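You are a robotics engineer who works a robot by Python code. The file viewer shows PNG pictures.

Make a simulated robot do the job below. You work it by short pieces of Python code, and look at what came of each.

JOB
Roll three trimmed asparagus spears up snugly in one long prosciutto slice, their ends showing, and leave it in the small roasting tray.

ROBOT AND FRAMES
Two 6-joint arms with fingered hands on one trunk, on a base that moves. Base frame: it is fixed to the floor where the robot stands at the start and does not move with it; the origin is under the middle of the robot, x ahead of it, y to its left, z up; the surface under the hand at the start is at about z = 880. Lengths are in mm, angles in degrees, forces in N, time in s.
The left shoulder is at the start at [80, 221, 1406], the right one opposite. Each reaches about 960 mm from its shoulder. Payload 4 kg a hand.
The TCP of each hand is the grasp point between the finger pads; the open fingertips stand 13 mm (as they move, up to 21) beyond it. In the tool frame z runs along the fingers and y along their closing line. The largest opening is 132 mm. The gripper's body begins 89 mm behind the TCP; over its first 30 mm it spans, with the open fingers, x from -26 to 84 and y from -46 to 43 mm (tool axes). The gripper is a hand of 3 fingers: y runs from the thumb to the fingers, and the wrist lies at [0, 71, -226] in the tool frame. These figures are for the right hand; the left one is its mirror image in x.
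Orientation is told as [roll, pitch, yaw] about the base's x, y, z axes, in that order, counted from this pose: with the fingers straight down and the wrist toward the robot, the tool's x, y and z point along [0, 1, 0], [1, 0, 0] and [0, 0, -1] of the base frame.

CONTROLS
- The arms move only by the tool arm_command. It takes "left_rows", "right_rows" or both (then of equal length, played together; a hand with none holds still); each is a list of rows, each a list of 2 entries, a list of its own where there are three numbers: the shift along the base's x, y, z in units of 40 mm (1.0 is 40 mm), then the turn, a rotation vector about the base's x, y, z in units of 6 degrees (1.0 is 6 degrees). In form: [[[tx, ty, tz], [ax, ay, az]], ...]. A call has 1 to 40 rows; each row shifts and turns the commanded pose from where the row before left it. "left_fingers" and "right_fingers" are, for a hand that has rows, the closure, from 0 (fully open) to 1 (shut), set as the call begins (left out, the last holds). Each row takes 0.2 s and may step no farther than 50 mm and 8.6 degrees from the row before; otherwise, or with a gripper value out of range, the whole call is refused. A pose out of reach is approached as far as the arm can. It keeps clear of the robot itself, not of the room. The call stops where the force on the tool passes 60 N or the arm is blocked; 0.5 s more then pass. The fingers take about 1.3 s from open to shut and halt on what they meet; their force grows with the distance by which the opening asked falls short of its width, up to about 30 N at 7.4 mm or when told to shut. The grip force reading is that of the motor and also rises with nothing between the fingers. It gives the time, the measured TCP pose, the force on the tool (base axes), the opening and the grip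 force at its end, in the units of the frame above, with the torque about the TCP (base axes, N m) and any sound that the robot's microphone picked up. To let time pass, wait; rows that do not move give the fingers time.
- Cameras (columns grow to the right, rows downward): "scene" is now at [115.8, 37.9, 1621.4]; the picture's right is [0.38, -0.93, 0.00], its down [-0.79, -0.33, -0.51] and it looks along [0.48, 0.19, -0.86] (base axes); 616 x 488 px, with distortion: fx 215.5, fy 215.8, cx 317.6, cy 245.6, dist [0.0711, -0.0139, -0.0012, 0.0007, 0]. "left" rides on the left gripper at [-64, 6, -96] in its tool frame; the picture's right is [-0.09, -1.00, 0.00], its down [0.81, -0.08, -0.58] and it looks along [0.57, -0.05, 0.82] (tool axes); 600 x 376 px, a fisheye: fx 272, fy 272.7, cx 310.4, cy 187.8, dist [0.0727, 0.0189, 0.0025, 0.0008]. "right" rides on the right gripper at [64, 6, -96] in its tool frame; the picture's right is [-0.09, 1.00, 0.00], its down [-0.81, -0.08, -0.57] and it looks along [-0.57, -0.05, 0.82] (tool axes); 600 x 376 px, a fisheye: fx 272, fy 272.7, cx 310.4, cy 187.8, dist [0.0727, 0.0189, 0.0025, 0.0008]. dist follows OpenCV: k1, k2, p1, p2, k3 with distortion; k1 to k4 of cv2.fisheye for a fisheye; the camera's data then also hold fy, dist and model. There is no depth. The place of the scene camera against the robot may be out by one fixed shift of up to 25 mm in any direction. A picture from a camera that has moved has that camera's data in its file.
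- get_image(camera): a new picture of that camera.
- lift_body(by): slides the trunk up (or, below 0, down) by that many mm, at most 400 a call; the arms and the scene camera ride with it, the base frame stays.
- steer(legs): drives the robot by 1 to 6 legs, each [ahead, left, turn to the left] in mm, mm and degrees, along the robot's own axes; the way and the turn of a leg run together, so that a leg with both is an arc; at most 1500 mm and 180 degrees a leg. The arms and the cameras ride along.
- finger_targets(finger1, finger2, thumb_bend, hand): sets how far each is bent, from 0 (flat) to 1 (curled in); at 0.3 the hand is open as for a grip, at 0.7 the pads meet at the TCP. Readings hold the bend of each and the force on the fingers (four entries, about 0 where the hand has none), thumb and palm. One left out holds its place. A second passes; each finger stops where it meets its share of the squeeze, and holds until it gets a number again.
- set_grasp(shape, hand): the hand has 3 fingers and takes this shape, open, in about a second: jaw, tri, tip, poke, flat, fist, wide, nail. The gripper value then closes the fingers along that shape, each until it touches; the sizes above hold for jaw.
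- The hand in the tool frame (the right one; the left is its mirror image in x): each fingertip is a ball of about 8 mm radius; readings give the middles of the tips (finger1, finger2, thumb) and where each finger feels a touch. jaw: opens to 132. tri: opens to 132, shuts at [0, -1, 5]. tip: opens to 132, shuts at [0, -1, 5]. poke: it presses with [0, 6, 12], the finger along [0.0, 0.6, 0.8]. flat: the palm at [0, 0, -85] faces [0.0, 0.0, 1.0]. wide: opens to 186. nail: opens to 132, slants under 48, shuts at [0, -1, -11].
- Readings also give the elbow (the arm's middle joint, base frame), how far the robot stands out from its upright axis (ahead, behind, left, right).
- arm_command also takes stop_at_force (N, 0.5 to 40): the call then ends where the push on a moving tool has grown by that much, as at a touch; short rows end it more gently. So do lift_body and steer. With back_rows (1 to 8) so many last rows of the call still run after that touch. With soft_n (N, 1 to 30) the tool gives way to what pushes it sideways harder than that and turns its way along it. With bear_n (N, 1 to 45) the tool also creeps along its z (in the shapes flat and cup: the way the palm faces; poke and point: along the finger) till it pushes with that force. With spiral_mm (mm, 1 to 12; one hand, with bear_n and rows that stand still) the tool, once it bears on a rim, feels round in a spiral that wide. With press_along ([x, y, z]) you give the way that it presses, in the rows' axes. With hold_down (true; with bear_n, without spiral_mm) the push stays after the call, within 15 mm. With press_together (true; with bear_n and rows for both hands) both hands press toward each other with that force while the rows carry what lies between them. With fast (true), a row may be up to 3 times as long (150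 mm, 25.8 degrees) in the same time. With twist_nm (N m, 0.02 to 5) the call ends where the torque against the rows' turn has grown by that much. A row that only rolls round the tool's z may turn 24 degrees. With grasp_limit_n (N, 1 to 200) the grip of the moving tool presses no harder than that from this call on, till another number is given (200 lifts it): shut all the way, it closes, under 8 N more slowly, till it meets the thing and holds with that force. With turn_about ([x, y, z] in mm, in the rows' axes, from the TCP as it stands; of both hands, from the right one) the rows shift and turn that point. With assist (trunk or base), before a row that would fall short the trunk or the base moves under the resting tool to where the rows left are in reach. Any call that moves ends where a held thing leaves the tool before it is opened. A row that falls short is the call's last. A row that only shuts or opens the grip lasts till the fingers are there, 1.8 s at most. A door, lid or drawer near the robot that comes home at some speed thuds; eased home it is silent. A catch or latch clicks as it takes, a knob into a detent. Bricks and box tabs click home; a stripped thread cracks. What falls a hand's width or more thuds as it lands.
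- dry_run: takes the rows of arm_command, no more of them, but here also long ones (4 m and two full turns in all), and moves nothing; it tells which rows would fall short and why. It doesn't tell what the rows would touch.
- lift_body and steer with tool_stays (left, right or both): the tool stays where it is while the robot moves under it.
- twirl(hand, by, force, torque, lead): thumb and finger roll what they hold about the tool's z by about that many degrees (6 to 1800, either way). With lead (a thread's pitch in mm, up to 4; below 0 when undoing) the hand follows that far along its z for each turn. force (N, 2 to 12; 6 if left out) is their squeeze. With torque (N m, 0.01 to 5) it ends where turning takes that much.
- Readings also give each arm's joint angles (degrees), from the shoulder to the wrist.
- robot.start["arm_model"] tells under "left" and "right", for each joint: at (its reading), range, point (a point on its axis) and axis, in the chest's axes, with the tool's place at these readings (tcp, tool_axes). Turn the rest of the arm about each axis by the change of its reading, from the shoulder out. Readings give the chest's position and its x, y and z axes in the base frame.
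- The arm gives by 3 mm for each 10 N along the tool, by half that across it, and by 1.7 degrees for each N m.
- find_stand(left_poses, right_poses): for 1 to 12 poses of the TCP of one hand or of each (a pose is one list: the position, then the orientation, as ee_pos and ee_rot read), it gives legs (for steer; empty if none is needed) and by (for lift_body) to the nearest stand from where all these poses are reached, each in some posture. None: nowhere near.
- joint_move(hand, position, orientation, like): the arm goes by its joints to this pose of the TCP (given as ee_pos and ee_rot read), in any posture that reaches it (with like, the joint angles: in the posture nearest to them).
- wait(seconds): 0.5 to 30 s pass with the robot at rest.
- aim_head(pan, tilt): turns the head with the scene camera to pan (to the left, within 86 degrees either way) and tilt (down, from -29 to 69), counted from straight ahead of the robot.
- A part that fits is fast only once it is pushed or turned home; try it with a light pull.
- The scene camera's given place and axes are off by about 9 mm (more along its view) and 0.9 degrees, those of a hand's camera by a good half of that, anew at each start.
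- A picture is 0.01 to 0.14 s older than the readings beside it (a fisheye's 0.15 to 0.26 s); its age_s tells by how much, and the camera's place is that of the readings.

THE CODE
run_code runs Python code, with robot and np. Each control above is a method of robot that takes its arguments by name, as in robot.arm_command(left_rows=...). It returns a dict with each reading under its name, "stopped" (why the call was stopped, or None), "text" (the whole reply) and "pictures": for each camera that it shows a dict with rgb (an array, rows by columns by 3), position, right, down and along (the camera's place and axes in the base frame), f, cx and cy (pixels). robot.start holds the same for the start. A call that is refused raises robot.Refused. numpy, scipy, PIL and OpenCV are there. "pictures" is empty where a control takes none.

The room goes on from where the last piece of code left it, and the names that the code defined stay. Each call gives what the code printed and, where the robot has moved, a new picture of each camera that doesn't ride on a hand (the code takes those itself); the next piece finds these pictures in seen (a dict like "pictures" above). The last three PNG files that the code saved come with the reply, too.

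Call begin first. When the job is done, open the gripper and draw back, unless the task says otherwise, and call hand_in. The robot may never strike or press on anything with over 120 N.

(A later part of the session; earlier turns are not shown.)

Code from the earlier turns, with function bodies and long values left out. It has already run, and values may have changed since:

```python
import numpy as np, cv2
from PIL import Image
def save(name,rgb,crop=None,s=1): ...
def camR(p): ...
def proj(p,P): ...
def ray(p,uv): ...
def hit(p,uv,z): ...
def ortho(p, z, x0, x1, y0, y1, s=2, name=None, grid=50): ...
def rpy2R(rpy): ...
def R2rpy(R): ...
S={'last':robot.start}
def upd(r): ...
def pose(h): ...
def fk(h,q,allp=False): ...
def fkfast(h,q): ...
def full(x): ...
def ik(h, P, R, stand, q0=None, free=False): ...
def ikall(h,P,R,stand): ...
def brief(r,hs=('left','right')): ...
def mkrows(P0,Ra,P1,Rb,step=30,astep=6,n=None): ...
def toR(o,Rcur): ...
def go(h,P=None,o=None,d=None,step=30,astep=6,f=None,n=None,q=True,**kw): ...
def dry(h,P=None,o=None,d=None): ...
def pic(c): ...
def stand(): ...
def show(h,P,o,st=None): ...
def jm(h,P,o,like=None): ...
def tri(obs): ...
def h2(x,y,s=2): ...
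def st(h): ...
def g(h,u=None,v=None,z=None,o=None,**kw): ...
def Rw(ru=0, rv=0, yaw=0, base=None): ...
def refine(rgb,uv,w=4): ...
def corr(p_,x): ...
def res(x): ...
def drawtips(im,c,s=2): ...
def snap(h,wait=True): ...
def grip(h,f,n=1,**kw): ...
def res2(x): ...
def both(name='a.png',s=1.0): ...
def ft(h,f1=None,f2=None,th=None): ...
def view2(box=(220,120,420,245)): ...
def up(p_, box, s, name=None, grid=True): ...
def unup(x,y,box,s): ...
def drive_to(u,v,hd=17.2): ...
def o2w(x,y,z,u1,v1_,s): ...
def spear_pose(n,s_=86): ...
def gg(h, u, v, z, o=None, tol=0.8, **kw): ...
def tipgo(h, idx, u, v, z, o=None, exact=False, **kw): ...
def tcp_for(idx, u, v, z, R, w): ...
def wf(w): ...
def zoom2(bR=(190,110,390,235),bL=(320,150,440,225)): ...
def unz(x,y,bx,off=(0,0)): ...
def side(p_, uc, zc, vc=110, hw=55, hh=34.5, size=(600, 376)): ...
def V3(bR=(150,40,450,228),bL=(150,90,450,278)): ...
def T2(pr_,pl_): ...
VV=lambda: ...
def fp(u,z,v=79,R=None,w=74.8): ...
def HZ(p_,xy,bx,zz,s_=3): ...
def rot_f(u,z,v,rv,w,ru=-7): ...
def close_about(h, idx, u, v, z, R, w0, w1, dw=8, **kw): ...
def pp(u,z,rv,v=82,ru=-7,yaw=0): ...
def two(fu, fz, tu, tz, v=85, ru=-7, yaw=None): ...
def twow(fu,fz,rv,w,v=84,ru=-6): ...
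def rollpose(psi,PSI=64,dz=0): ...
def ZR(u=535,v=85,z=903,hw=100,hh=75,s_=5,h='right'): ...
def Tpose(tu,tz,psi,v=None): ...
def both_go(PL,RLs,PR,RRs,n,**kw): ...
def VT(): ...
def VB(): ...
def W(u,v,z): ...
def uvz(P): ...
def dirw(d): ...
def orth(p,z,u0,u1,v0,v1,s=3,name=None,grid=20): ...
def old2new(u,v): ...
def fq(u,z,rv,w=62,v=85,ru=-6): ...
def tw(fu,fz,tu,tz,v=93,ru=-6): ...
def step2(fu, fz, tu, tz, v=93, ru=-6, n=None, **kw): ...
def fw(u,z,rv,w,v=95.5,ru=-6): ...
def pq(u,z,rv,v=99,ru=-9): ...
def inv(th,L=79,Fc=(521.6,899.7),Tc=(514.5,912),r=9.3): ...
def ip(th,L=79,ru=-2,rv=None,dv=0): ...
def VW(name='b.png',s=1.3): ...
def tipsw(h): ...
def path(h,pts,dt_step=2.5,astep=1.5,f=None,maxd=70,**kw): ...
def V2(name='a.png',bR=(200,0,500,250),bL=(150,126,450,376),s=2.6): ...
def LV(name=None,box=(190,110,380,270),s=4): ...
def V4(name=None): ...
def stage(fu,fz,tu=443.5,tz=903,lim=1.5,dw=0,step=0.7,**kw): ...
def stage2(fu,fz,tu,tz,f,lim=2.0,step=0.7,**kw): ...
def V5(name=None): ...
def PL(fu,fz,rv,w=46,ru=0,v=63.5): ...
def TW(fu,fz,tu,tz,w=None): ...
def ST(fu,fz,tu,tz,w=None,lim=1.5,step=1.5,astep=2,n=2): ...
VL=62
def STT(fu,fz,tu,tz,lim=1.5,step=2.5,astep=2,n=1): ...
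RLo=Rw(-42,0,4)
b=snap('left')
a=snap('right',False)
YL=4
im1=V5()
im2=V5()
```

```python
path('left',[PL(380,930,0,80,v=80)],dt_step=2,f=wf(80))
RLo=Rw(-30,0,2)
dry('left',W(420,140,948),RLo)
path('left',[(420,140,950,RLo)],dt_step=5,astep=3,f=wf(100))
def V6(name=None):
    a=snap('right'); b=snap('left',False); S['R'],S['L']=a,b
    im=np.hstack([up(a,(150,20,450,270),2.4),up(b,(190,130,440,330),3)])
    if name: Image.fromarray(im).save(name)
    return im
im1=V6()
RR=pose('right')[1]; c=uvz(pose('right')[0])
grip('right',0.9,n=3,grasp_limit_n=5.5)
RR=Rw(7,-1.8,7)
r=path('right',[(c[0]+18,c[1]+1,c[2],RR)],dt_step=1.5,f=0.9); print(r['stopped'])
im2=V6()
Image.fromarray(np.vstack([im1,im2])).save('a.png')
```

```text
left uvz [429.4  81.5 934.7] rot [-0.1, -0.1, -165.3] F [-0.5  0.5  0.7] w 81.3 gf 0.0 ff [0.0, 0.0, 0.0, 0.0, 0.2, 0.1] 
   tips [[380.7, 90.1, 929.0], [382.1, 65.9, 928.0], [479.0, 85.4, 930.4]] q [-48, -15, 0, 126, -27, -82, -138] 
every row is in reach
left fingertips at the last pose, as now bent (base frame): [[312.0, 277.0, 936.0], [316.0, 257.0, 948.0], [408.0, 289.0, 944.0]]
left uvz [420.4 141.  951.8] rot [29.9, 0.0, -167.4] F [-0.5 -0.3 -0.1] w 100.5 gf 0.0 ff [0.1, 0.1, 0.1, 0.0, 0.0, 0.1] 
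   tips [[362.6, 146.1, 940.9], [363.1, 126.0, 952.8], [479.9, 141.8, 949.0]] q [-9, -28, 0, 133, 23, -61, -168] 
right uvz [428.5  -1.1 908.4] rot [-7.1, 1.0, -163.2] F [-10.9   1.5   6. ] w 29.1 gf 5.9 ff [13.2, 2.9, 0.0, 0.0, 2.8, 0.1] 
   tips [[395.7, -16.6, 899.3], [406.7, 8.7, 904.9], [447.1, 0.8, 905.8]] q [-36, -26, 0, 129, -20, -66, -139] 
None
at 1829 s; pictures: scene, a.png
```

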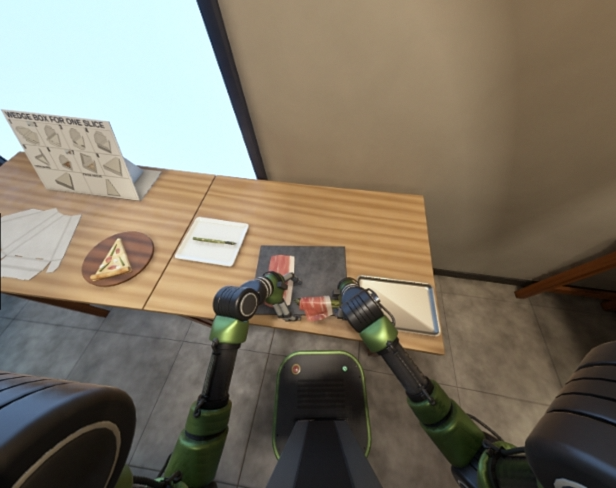

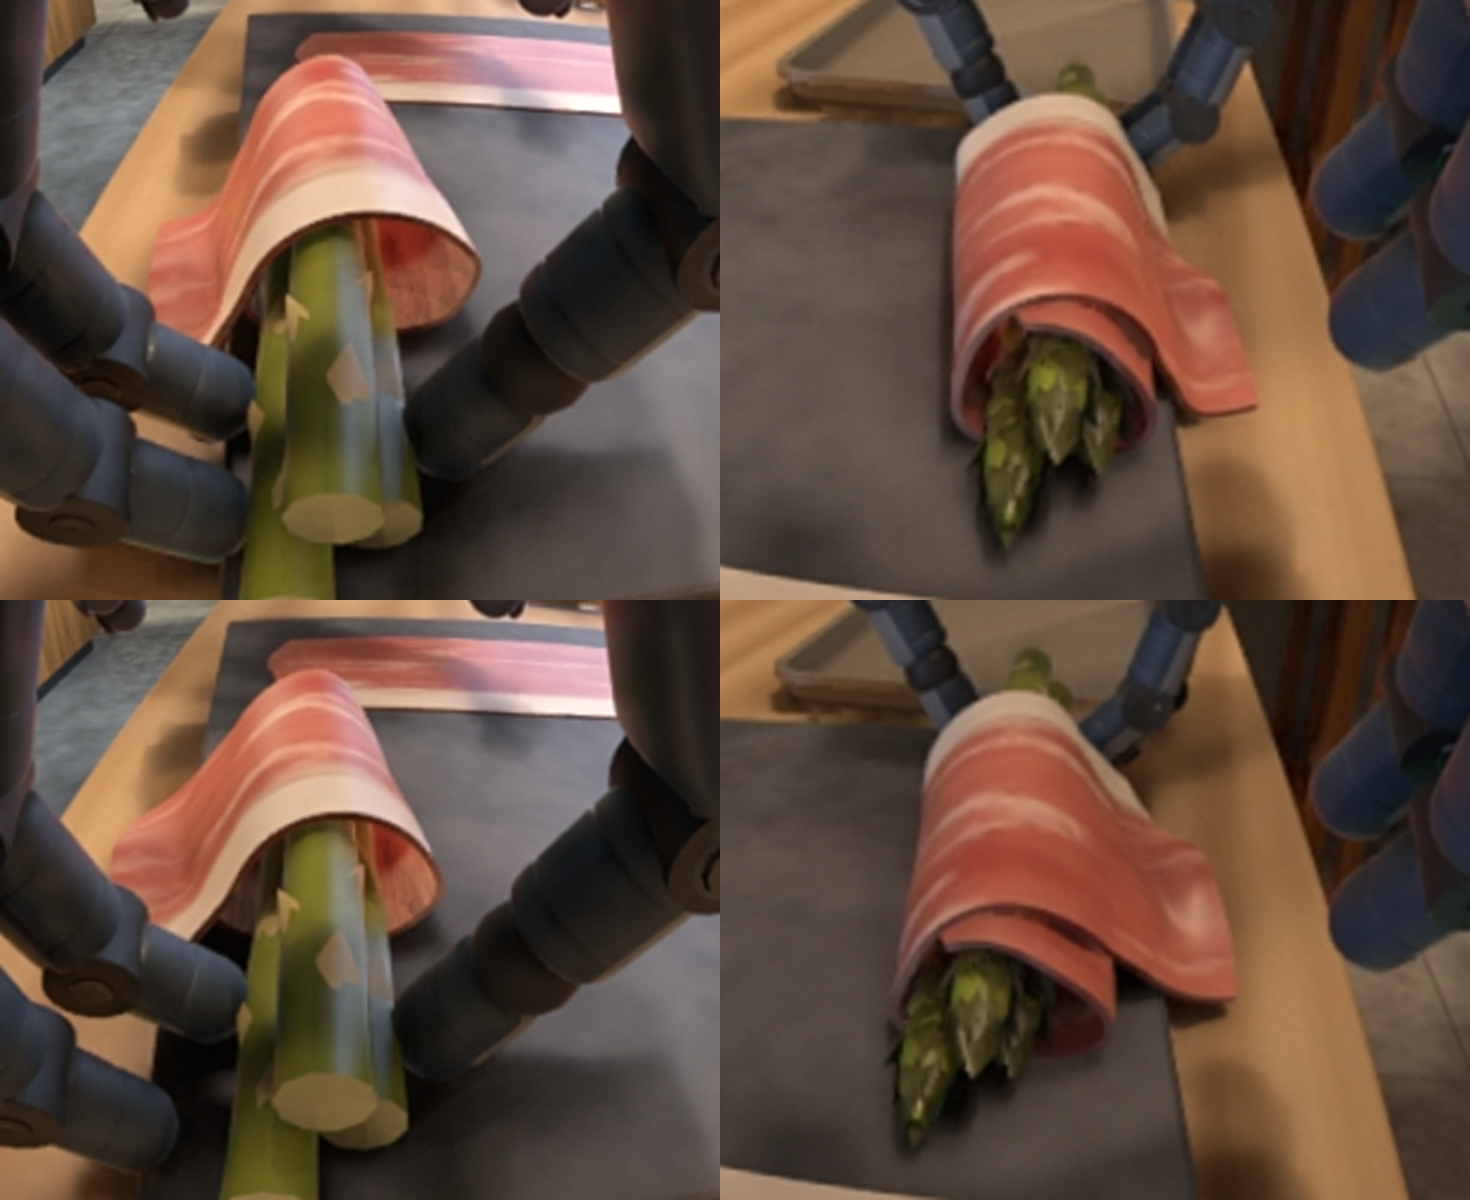

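```python
import inspect
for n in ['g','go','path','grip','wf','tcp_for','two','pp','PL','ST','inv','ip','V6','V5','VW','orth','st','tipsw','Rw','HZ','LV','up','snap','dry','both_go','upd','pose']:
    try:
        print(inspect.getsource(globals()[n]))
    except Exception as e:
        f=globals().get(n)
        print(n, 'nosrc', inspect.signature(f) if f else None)
st('right'); st('left')
print(tipsw('right')); print(tipsw('left'))
```

```text
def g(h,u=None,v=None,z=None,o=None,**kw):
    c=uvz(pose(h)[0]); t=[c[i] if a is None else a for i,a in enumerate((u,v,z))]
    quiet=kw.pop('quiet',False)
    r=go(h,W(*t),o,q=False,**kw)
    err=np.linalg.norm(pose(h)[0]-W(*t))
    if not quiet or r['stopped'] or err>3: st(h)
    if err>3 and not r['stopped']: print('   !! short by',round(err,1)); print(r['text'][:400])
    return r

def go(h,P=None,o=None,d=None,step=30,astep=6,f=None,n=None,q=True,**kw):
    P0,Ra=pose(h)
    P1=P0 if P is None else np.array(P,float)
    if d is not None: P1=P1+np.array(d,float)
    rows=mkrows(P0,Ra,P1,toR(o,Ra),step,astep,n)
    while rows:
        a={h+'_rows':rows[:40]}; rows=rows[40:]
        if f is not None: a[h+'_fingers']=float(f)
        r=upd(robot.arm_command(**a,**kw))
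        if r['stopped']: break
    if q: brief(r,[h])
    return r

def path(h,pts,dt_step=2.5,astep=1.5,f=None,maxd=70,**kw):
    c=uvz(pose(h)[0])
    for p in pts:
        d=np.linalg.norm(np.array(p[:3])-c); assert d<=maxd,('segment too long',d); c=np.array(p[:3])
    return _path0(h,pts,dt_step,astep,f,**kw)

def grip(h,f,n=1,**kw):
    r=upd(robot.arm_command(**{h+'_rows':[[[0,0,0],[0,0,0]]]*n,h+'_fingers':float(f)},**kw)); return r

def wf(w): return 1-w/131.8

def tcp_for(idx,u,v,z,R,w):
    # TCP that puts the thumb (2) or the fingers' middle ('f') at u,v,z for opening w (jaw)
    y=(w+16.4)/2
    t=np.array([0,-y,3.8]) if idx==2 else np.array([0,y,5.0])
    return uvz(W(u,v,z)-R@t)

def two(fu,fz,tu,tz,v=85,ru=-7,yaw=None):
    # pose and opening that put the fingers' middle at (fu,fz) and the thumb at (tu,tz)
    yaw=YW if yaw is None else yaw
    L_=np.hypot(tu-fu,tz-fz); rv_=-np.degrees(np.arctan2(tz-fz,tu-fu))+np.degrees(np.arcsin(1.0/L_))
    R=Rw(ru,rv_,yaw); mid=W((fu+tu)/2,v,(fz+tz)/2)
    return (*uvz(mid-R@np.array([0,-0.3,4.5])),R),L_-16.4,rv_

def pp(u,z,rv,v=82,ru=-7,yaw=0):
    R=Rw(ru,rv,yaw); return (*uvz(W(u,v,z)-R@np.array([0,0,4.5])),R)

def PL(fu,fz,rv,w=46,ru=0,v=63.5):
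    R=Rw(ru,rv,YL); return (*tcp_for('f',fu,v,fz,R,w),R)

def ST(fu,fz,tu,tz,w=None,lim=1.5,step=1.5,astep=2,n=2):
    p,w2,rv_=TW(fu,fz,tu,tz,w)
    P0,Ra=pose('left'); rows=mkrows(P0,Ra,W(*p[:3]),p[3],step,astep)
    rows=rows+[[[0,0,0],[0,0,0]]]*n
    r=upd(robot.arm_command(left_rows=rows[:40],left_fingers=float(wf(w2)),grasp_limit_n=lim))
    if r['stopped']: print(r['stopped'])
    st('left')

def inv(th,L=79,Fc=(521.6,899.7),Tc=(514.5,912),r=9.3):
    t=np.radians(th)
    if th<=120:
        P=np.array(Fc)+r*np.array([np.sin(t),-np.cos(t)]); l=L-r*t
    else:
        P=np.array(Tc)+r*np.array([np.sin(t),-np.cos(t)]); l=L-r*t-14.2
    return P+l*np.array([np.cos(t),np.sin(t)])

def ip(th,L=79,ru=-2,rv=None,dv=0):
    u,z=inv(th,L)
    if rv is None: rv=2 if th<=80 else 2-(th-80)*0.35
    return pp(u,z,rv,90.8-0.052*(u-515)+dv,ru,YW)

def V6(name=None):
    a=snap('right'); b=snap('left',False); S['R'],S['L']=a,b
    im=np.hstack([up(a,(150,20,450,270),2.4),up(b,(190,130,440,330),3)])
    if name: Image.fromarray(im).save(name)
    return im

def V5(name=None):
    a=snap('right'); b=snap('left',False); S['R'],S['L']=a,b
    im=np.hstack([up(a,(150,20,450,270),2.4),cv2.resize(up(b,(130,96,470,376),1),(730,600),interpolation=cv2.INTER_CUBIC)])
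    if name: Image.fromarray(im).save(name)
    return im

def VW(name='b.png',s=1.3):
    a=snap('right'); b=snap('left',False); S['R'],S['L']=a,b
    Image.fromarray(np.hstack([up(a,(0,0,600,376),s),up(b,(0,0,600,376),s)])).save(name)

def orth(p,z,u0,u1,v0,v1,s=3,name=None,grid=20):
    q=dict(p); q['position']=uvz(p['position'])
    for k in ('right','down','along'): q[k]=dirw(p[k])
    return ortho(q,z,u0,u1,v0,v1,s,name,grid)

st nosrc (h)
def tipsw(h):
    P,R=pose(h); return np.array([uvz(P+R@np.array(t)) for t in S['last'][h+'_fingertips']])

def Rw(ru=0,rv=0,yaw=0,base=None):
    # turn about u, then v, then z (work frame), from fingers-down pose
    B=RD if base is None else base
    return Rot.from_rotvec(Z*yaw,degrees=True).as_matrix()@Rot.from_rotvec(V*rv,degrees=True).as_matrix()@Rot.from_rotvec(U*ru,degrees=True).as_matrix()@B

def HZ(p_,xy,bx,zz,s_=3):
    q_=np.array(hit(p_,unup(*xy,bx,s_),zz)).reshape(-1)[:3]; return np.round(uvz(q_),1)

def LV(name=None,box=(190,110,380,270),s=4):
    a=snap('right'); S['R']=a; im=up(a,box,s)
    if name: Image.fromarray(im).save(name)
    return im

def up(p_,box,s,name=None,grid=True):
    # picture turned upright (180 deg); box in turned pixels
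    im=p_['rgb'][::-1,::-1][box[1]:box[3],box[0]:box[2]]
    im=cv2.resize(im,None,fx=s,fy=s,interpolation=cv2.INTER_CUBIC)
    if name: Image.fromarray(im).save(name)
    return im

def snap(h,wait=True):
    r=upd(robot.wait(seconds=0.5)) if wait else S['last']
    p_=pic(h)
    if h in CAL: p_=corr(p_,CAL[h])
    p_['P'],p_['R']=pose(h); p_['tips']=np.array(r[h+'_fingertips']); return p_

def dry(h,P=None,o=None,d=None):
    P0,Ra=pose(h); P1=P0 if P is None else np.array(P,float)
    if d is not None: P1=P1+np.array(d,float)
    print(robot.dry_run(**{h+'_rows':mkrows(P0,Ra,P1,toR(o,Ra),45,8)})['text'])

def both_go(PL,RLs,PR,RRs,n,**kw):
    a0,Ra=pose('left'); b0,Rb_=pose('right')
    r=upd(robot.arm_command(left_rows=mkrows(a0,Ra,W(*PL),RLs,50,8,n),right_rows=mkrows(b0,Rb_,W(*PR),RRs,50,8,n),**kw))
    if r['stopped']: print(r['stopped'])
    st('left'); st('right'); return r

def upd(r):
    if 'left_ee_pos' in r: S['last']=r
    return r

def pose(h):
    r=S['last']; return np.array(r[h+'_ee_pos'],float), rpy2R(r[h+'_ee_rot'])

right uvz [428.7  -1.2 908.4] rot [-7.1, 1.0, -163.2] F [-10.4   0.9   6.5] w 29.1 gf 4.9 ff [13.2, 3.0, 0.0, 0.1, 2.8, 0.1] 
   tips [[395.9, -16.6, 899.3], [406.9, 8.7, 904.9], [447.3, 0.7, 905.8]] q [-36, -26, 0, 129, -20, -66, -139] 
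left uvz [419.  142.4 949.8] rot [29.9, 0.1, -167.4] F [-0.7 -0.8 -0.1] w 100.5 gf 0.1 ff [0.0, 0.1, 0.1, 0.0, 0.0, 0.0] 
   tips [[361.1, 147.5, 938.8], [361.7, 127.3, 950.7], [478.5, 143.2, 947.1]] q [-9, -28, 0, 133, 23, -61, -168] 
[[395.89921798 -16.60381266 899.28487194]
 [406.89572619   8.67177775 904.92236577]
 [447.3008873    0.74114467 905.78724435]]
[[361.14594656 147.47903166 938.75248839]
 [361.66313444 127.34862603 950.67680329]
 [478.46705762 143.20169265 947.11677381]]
at 1829 s; pictures: none, as the robot has not moved
```

```python
Rr=pose('right')[1]
g('right',424.5,-1.1,911,Rr,n=4)
VW('b.png')
print(S['last']['text'][:900])
```

```text
right uvz [428.   -0.5 909.2] rot [-7.2, 1.5, -163.1] F [-7.6 -0.   1.4] w 28.0 gf 5.1 ff [9.2, 2.8, 0.0, 0.0, 2.9, 0.0] 
   tips [[397.4, -15.6, 901.1], [406.2, 9.3, 905.6], [446.6, 1.4, 906.8]] q [-36, -26, 0, 129, -20, -66, -139] 
   !! short by 3.9
clock: 1831.8
left_ee_pos: [359.6, 279.8, 950.6]
left_ee_rot: [29.9, 0.1, -167.4]
left_ft_force: [0.1, 0.0, 0.9]
left_torque: [0.0, 0.01, -0.02]
left_width: 100.5
left_finger_force: 0.3
left_shape: jaw
left_bend: [0.4, 0.4, 0.4]
left_finger forces: [0.1, 0.0, 0.1, 0.0, 0.0, 0.1]
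left_fingertips: [[-11.7, 57.6, 5.9], [11.7, 57.8, 5.6], [-0.2, -59.5, 3.1]]
left_joint angles: [-8.6, -28.4, 0.0, 132.9
clock: 1832.4
left_ee_pos: [359.5, 280.1, 950.5]
left_ee_rot: [29.9, 0.1, -167.4]
left_ft_force: [-0.3, 0.0, 0.9]
left_mean force: [0.26, 0.39, -0.04]
left_torque: [0.01, -0.02, -0.02]
left_width: 100.5
left_finger_force: 0.0
left_shape: jaw
left_bend: [0.4, 0.4, 0.4]
left_finger forces: [0.0, 0.0, 0.1, 0.0, 0.0, 0.1]
left_fingertips: [[-11.7, 57.6, 5.9], [11.7, 57.8, 5.6], [-0.2, -59.5, 3.1]]
left_joint angles: [-8.6, -28.4, 0.0, 132.9, 22.5, -61.3, -168.2]
left_elbow: [-72.4, 325.0, 1097.7]
right_ee_pos: [393.9, 142.6, 909.3]
right_ee_rot: [-7.2, 1.5, -163.0]
right_ft_force: [-7.6, 0.9, 0.8]
right_mean force: [-7.23, -0.59, 1.03]
right_torque: [-0.04, 0.15, -0.22]
right_width: 28.0
right_finger_force: 5.7
right_shape: jaw
right_bend: [0.55, 0.62, 0.63]
right_finger forces: [8.9, 2.8, 0.0, 0.0, 3.0, 0.1]
right_fingertips: [[12.4, 32.2, 5.8], [-11.7, 20.6, 4.6], [0.5, -18.7, 2.9]]
right_
at 1833 s; pictures: scene, b.png
```

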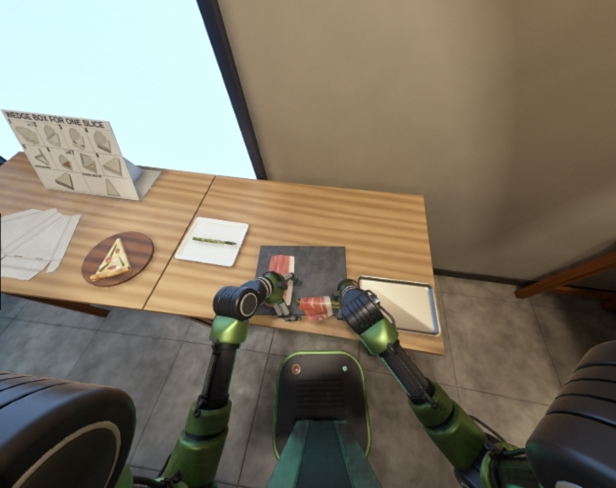

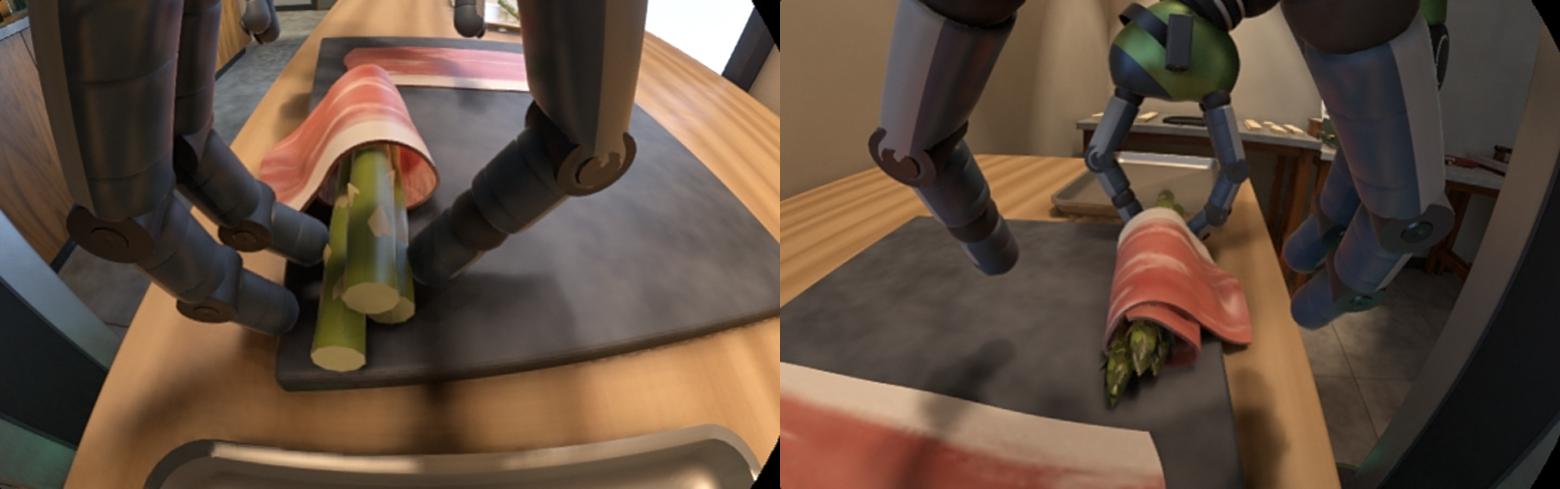

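```python
g('right',423,-0.5,911,Rr,n=4)
print(tipsw('right'))
V6('a.png')
```

```text
right uvz [425.1  -0.6 910.3] rot [-7.0, 1.3, -163.2] F [-4.9 -0.5 -2.7] w 26.3 gf 5.0 ff [4.6, 2.9, 0.0, 0.1, 2.8, 0.0] 
   tips [[398.5, -15.4, 901.6], [403.4, 9.2, 906.7], [443.8, 1.3, 907.8]] q [-37, -26, 0, 130, -21, -67, -138] 
[[398.54771657 -15.42487249 901.56375642]
 [403.35724221   9.22615355 906.69360811]
 [443.75684576   1.29524014 907.78569118]]
at 1838 s; pictures: scene, a.png
```

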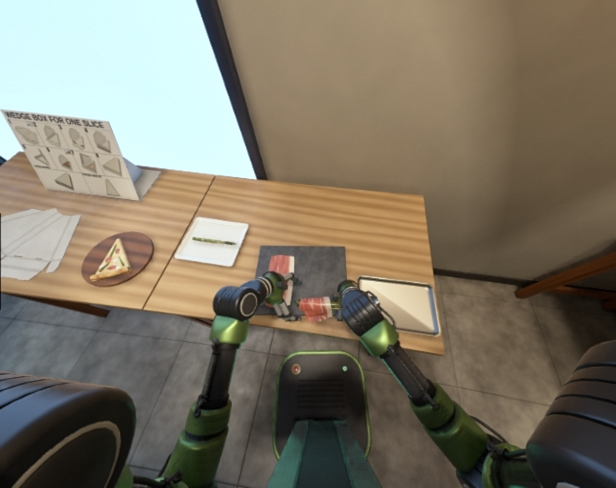

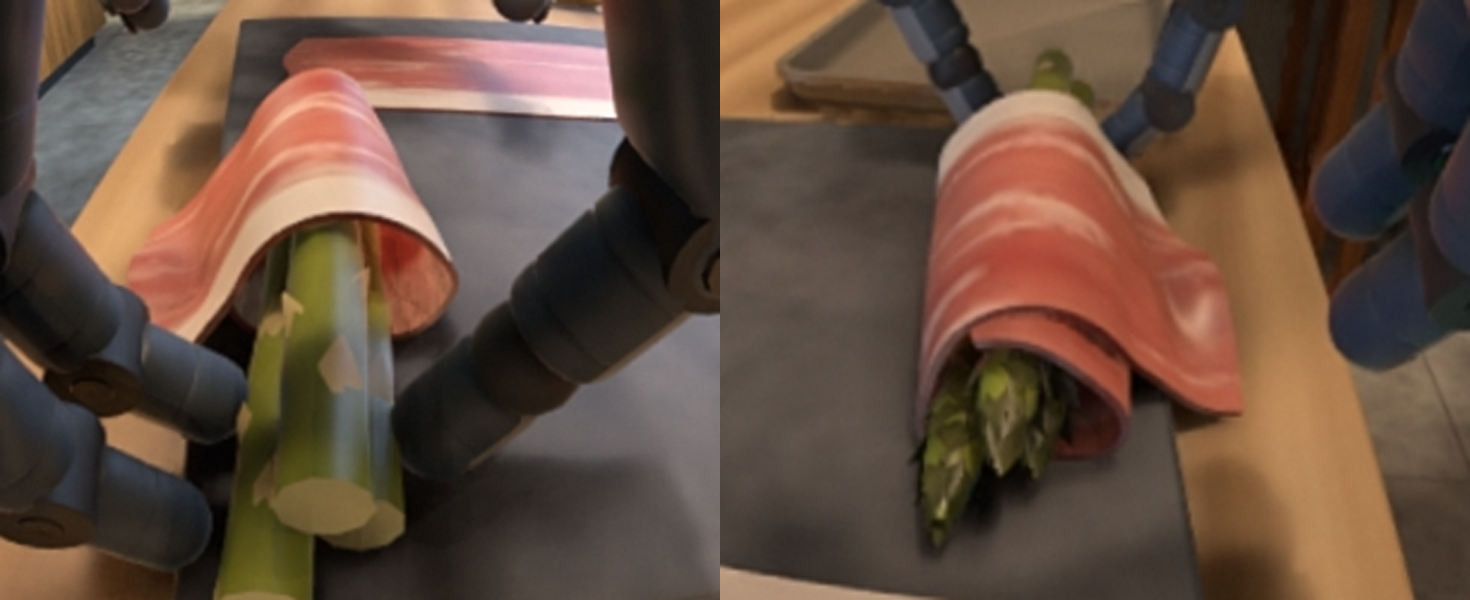

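```python
Rr=Rw(3.5,-1.0,7)
g('right',422.5,-0.5,911.3,Rr,n=4)
r=upd(robot.wait(seconds=1)); st('right')
V6('a.png')
```

```text
right uvz [424.4  -0.9 911.2] rot [-3.4, 1.0, -162.2] F [-0.2  0.   0.9] w 26.2 gf 5.1 ff [2.2, 2.8, 0.0, 0.0, 5.0, 0.0] 
   tips [[404.5, -15.0, 903.6], [402.8, 8.5, 907.1], [444.0, 1.6, 908.4]] q [-40, -25, 0, 129, -24, -70, -138] 
right uvz [424.3  -1.  911.3] rot [-3.4, 1.0, -162.2] F [ 0.3 -0.7 -0.2] w 26.3 gf 4.9 ff [2.0, 2.8, 0.0, 0.0, 4.8, 0.0] 
   tips [[404.4, -15.1, 903.7], [402.7, 8.4, 907.2], [443.9, 1.5, 908.5]] q [-40, -25, 0, 129, -24, -70, -138]
at 1843 s; pictures: scene, a.png
```

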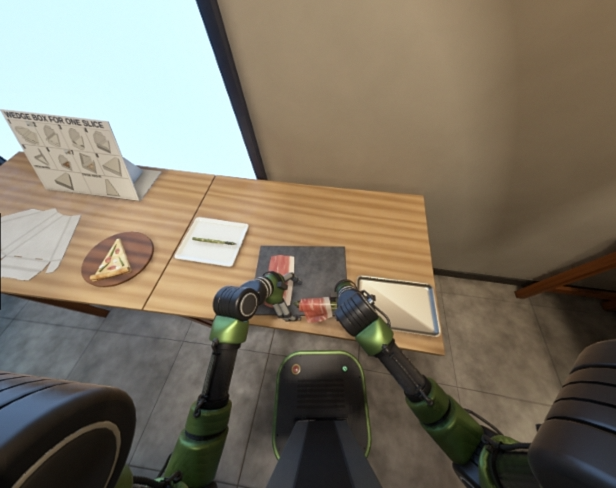

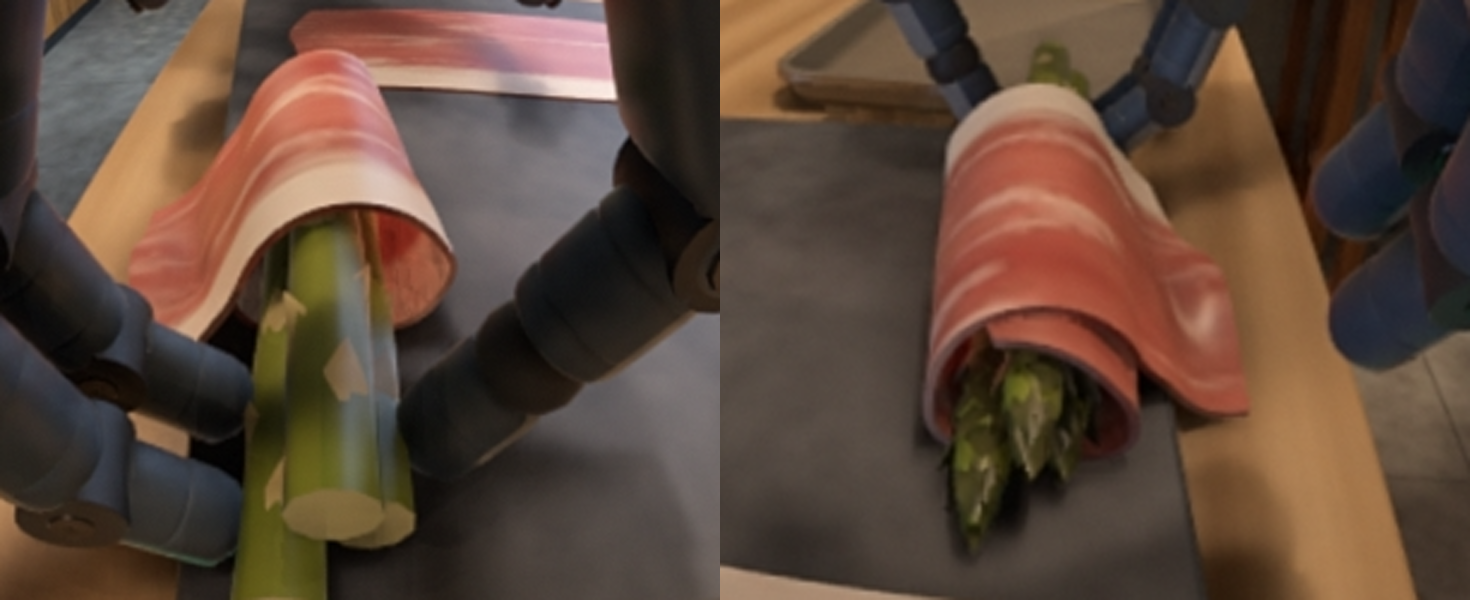

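```python
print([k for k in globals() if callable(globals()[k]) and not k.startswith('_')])
A0=snap('left')
g('left',395,125,965,Rw(-15,0,4),n=6)
A1=snap('left')
g('left',350,110,965,Rw(-15,0,4),n=6)
A2=snap('left')
Image.fromarray(np.hstack([up(A1,(150,100,450,330),2.6),up(A2,(200,100,500,330),2.6)])).save('a.png')
```

```text
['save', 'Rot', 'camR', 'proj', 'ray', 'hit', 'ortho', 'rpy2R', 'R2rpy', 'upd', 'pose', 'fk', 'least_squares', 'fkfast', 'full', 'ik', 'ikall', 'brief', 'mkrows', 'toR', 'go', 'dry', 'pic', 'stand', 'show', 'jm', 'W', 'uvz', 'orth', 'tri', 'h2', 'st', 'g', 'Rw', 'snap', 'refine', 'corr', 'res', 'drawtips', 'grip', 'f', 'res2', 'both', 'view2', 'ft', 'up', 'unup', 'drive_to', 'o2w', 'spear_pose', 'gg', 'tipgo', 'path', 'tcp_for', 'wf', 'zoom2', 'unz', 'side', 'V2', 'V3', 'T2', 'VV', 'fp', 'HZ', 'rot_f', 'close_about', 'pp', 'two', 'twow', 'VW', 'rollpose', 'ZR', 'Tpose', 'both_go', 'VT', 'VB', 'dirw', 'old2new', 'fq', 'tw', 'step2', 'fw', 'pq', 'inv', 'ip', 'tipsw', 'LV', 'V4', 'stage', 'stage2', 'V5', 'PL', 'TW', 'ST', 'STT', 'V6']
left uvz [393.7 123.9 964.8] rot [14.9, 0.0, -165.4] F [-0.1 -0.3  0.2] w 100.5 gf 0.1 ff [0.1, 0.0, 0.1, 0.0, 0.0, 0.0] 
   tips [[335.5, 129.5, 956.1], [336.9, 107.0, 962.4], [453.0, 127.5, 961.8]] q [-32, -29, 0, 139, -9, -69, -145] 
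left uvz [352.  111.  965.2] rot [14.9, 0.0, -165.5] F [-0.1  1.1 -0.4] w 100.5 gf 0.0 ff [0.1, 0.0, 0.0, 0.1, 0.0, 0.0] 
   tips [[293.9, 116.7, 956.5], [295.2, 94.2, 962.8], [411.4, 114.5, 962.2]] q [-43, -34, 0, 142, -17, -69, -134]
at 1852 s; pictures: scene, a.png
```

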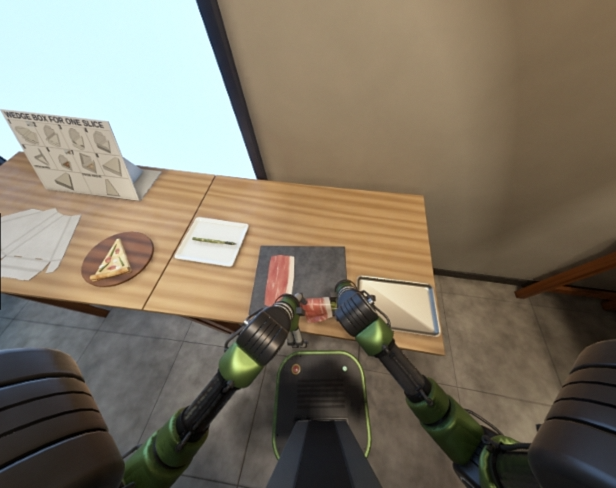

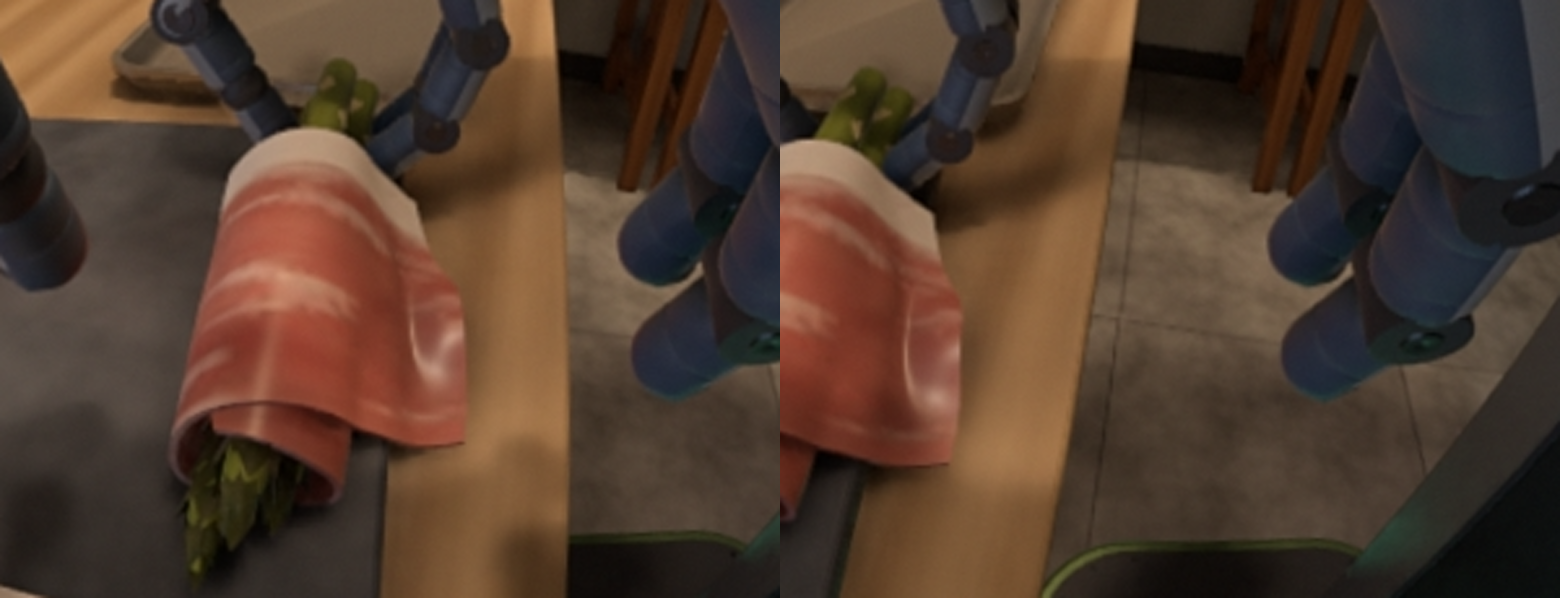

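```python
b1=(150,100,450,330); b2=(200,100,500,330)
def TRI(pa,xa,ba,sa,pb,xb,bb,sb):
    out=[]
    A=np.zeros((3,3)); B=np.zeros(3); L=[]
    for p_,x,bx,s_ in ((pa,xa,ba,sa),(pb,xb,bb,sb)):
        d=np.array(ray(p_,unup(*x,bx,s_))).reshape(-1)[:3]; d/=np.linalg.norm(d); o=np.array(p_['position'])
        M=np.eye(3)-np.outer(d,d); A+=M; B+=M@o; L.append((M,o))
    X=np.linalg.solve(A,B)
    return np.round(uvz(X),1), round(float(np.linalg.norm(L[0][0]@(X-L[0][1]))),2)
for n_,xa,xb in [('head corner',(465,442),(950-780,463)),('mid',(461,293),(961-780,297)),('butt corner',(416,203),(935-780,213))]:
    print(n_,TRI(A1,xa,b1,2.6,A2,xb,b2,2.6))
Image.fromarray(np.hstack([up(A1,(200,130,360,330),4),up(A2,(140,130,300,330),4)])).save('a.png')
```

```text
head corner (array([365.5, 100.6, 877.9]), 0.14)
mid (array([371.2,  56.5, 894.3]), 1.47)
butt corner (array([388.9,  16.8, 894.3]), 0.08)
at 1852 s; pictures: a.png
```

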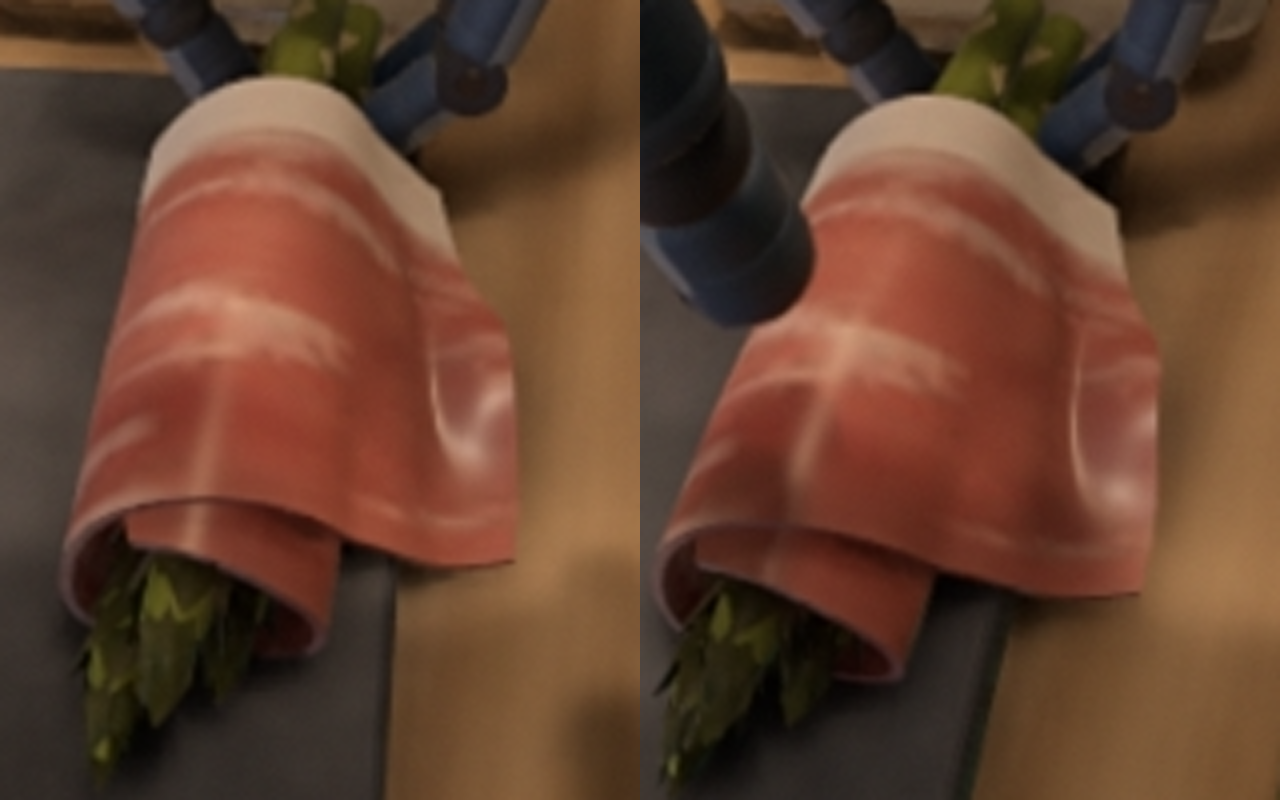

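```python
print(YL,VL)
for rv_ in (-15,-22,-28):
    p=PL(350,892,rv_,w=70,ru=0,v=64); print(np.round(p[:3],1))
    dry('left',W(*p[:3]),p[3])
print(S['last']['text'][-1500:])
```

```text
4 62
[390.3  66.8 908. ]
every row is in reach
left fingertips at the last pose, as now bent (base frame): [[289.0, 200.0, 888.0], [295.0, 177.0, 888.0], [401.0, 216.0, 920.0]]
[388.1  66.7 912.8]
every row is in reach
left fingertips at the last pose, as now bent (base frame): [[290.0, 200.0, 886.0], [296.0, 177.0, 886.0], [397.0, 215.0, 932.0]]
[385.7  66.5 916.7]
every row is in reach
left fingertips at the last pose, as now bent (base frame): [[291.0, 201.0, 885.0], [297.0, 177.0, 885.0], [393.0, 214.0, 942.0]]
clock: 1851.7
left_ee_pos: [298.9, 237.1, 965.3]
left_ee_rot: [14.9, -0.1, -165.5]
left_ft_force: [0.5, -0.4, 0.0]
left_mean force: [-0.14, 0.25, -0.04]
left_torque: [0.0, -0.02, 0.0]
left_width: 100.5
left_finger_force: 0.1
left_shape: jaw
left_bend: [0.4, 0.4, 0.4]
left_finger forces: [0.0, 0.0, 0.0, 0.0, 0.0, 0.0]
left_fingertips: [[-11.7, 57.6, 5.9], [11.7, 57.8, 5.6], [-0.2, -59.5, 3.1]]
left_joint angles: [-43.1, -34.3, 0.0, 142.4, -16.6, -68.9, -133.6]
left_elbow: [-88.5, 424.2, 1114.9]
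right_ee_pos: [389.6, 141.6, 910.8]
right_ee_rot: [-3.4, 1.0, -162.2]
right_ft_force: [-0.6, -0.3, -0.6]
right_mean force: [0.0, -0.37, 0.17]
right_torque: [0.01, -0.03, 0.0]
right_width: 26.3
right_finger_force: 5.5
right_shape: jaw
right_bend: [0.61, 0.63, 0.62]
right_finger forces: [1.8, 3.5, 0.1, 0.1, 5.3, 0.0]
right_fingertips: [[11.5, 22.9, 6.3], [-11.8, 20.3, 4.5], [0.2, -19.7, 3.1]]
right_touch: [[12.0, 17.1, 5.7], [-10.7, 14.5, 5.1], [-0.8, -12.8, 3.5]]
right_joint angles: [-40.2, -25.1, 0.0, 129.1, -24.1, -70.3, -138.0]
right_elbow: [139.0, -181.8, 1088.7]
trunk travel left (down, up): [-697.0, 143.0]
robot x, y, heading: [63.8, 106.3, 17.4]
stands out: [384.0, 290.0, 422.0, 377.0]
chest position: [63.8, 109.4, 1444.9]
chest axes: [[0.9551, 0.2964, -0.0004], [-0.2964, 0.9551, -0.0001], [0.0003, 0.0002, 1.0]]
head pan, tilt: [-0.1, 60.0]
at 1855 s; pictures: scene
```

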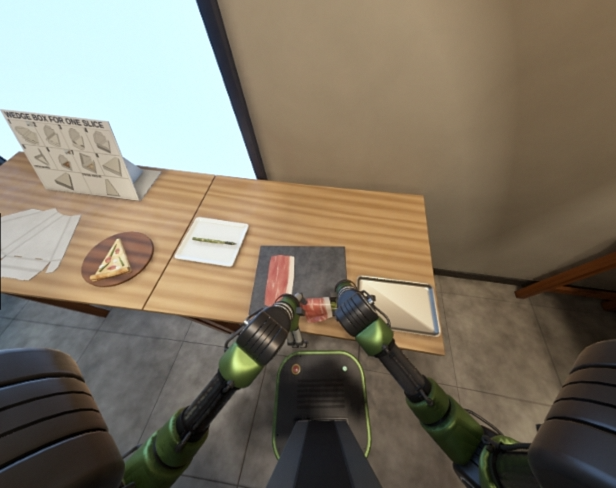

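```python
p=PL(348,935,-25,w=70,ru=0,v=66)
path('left',[p],dt_step=8,astep=3,f=wf(70))
st('left')
p=PL(348,899,-25,w=70,ru=0,v=66)
path('left',[p],dt_step=4,astep=3,stop_at_force=4)
st('left'); st('right')
V5('a.png')
```

```text
left uvz [386.4  68.3 957.4] rot [0.4, 25.0, -165.6] F [-0.1 -0.4 -0.6] w 71.6 gf 0.0 ff [0.1, 0.0, 0.1, 0.1, 0.1, 0.0] 
   tips [[348.4, 77.5, 933.8], [349.4, 53.6, 933.2], [428.8, 71.1, 972.6]] q [-76, -26, 0, 129, -61, -80, -109] 
left uvz [386.4  68.3 957.4] rot [0.4, 25.0, -165.6] F [-0.1 -0.4 -0.6] w 71.6 gf 0.0 ff [0.1, 0.0, 0.1, 0.1, 0.1, 0.0] 
   tips [[348.4, 77.5, 933.8], [349.4, 53.6, 933.2], [428.8, 71.1, 972.6]] q [-76, -26, 0, 129, -61, -80, -109] 
left uvz [384.3  68.4 921.5] rot [-0.1, 25.0, -165.7] F [ 0.3  0.6 -0.4] w 70.9 gf 0.0 ff [0.0, 0.0, 0.0, 0.0, 0.0, 0.0] 
   tips [[346.2, 77.7, 898.0], [347.3, 53.8, 897.2], [425.0, 71.0, 937.0]] q [-76, -26, 0, 123, -62, -78, -104] 
left uvz [384.3  68.4 921.5] rot [-0.1, 25.0, -165.7] F [ 0.3  0.6 -0.4] w 70.9 gf 0.0 ff [0.0, 0.0, 0.0, 0.0, 0.0, 0.0] 
   tips [[346.2, 77.7, 898.0], [347.3, 53.8, 897.2], [425.0, 71.0, 937.0]] q [-76, -26, 0, 123, -62, -78, -104] 
right uvz [423.3  -0.9 910.7] rot [-3.4, 1.0, -162.2] F [ 0.4  0.2 -0.4] w 27.3 gf 5.4 ff [1.8, 3.4, 0.1, 0.1, 5.1, 0.1] 
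   tips [[402.8, -14.4, 903.2], [401.7, 8.5, 906.6], [442.9, 1.6, 907.9]] q [-40, -25, 0, 129, -24, -70, -138]
at 1863 s; pictures: scene, a.png
```

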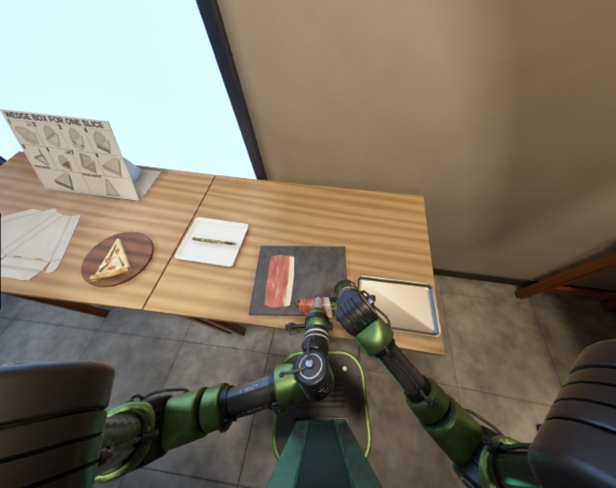

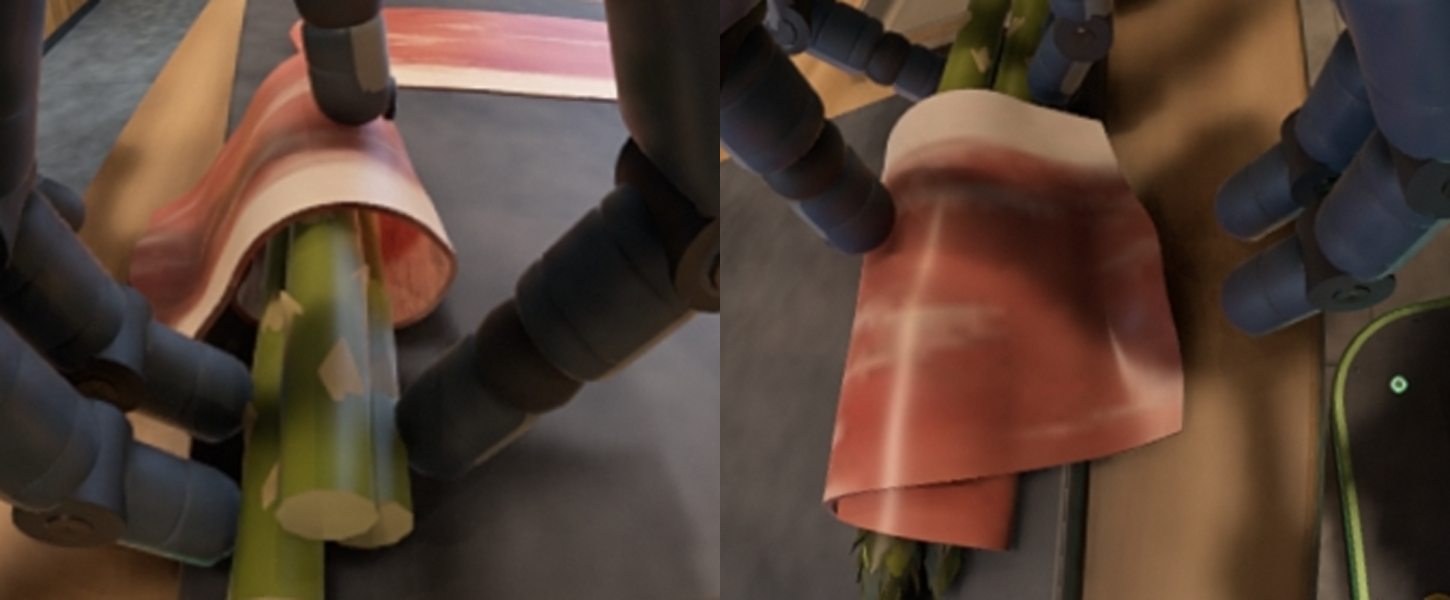

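```python
p=PL(352,898,-30,w=78,ru=0,v=64)
dry('left',W(*p[:3]),p[3])
path('left',[p],dt_step=3,astep=2,f=wf(78))
st('left')
p=PL(352,887,-30,w=78,ru=0,v=64)
r=path('left',[p],dt_step=1,astep=2,stop_at_force=2)
st('left')
V5('a.png')
```

```text
every row is in reach
left fingertips at the last pose, as now bent (base frame): [[308.0, 205.0, 899.0], [314.0, 182.0, 899.0], [383.0, 213.0, 945.0]]
left uvz [389.9  66.9 925.9] rot [0.2, 30.1, -165.1] F [-0.8 -0.8 -0.1] w 77.9 gf 0.0 ff [0.0, 0.0, 0.0, 0.1, 0.0, 0.0] 
   tips [[352.6, 76.1, 898.0], [353.1, 52.2, 897.0], [433.1, 71.0, 946.2]] q [-78, -26, 0, 122, -68, -79, -100] 
left uvz [389.9  66.9 925.9] rot [0.2, 30.1, -165.1] F [-0.8 -0.8 -0.1] w 77.9 gf 0.0 ff [0.0, 0.0, 0.0, 0.1, 0.0, 0.0] 
   tips [[352.6, 76.1, 898.0], [353.1, 52.2, 897.0], [433.1, 71.0, 946.2]] q [-78, -26, 0, 122, -68, -79, -100] 
left uvz [389.8  68.4 917.2] rot [-0.2, 29.8, -165.7] F [-0.6 -0.3  0.9] w 77.8 gf 0.1 ff [0.1, 1.1, 0.0, 0.0, 0.0, 0.0] 
   tips [[351.4, 78.0, 888.2], [352.0, 55.1, 889.2], [433.1, 72.1, 937.3]] q [-78, -26, 0, 120, -68, -78, -99] STOP stopped in row 11 (left hand): the force on the tool changed by as much as was asked; the commanded pose now lies on the row's line, as far along as the tool got
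left uvz [389.8  68.4 917.2] rot [-0.2, 29.8, -165.7] F [-0.6 -0.3  0.9] w 77.8 gf 0.1 ff [0.1, 1.1, 0.0, 0.0, 0.0, 0.0] 
   tips [[351.4, 78.0, 888.2], [352.0, 55.1, 889.2], [433.1, 72.1, 937.3]] q [-78, -26, 0, 120, -68, -78, -99] STOP stopped in row 11 (left hand): the force on the tool changed by as much as was asked; the commanded pose now lies on the row's line, as far along as the tool got
at 1871 s; pictures: scene, a.png
```

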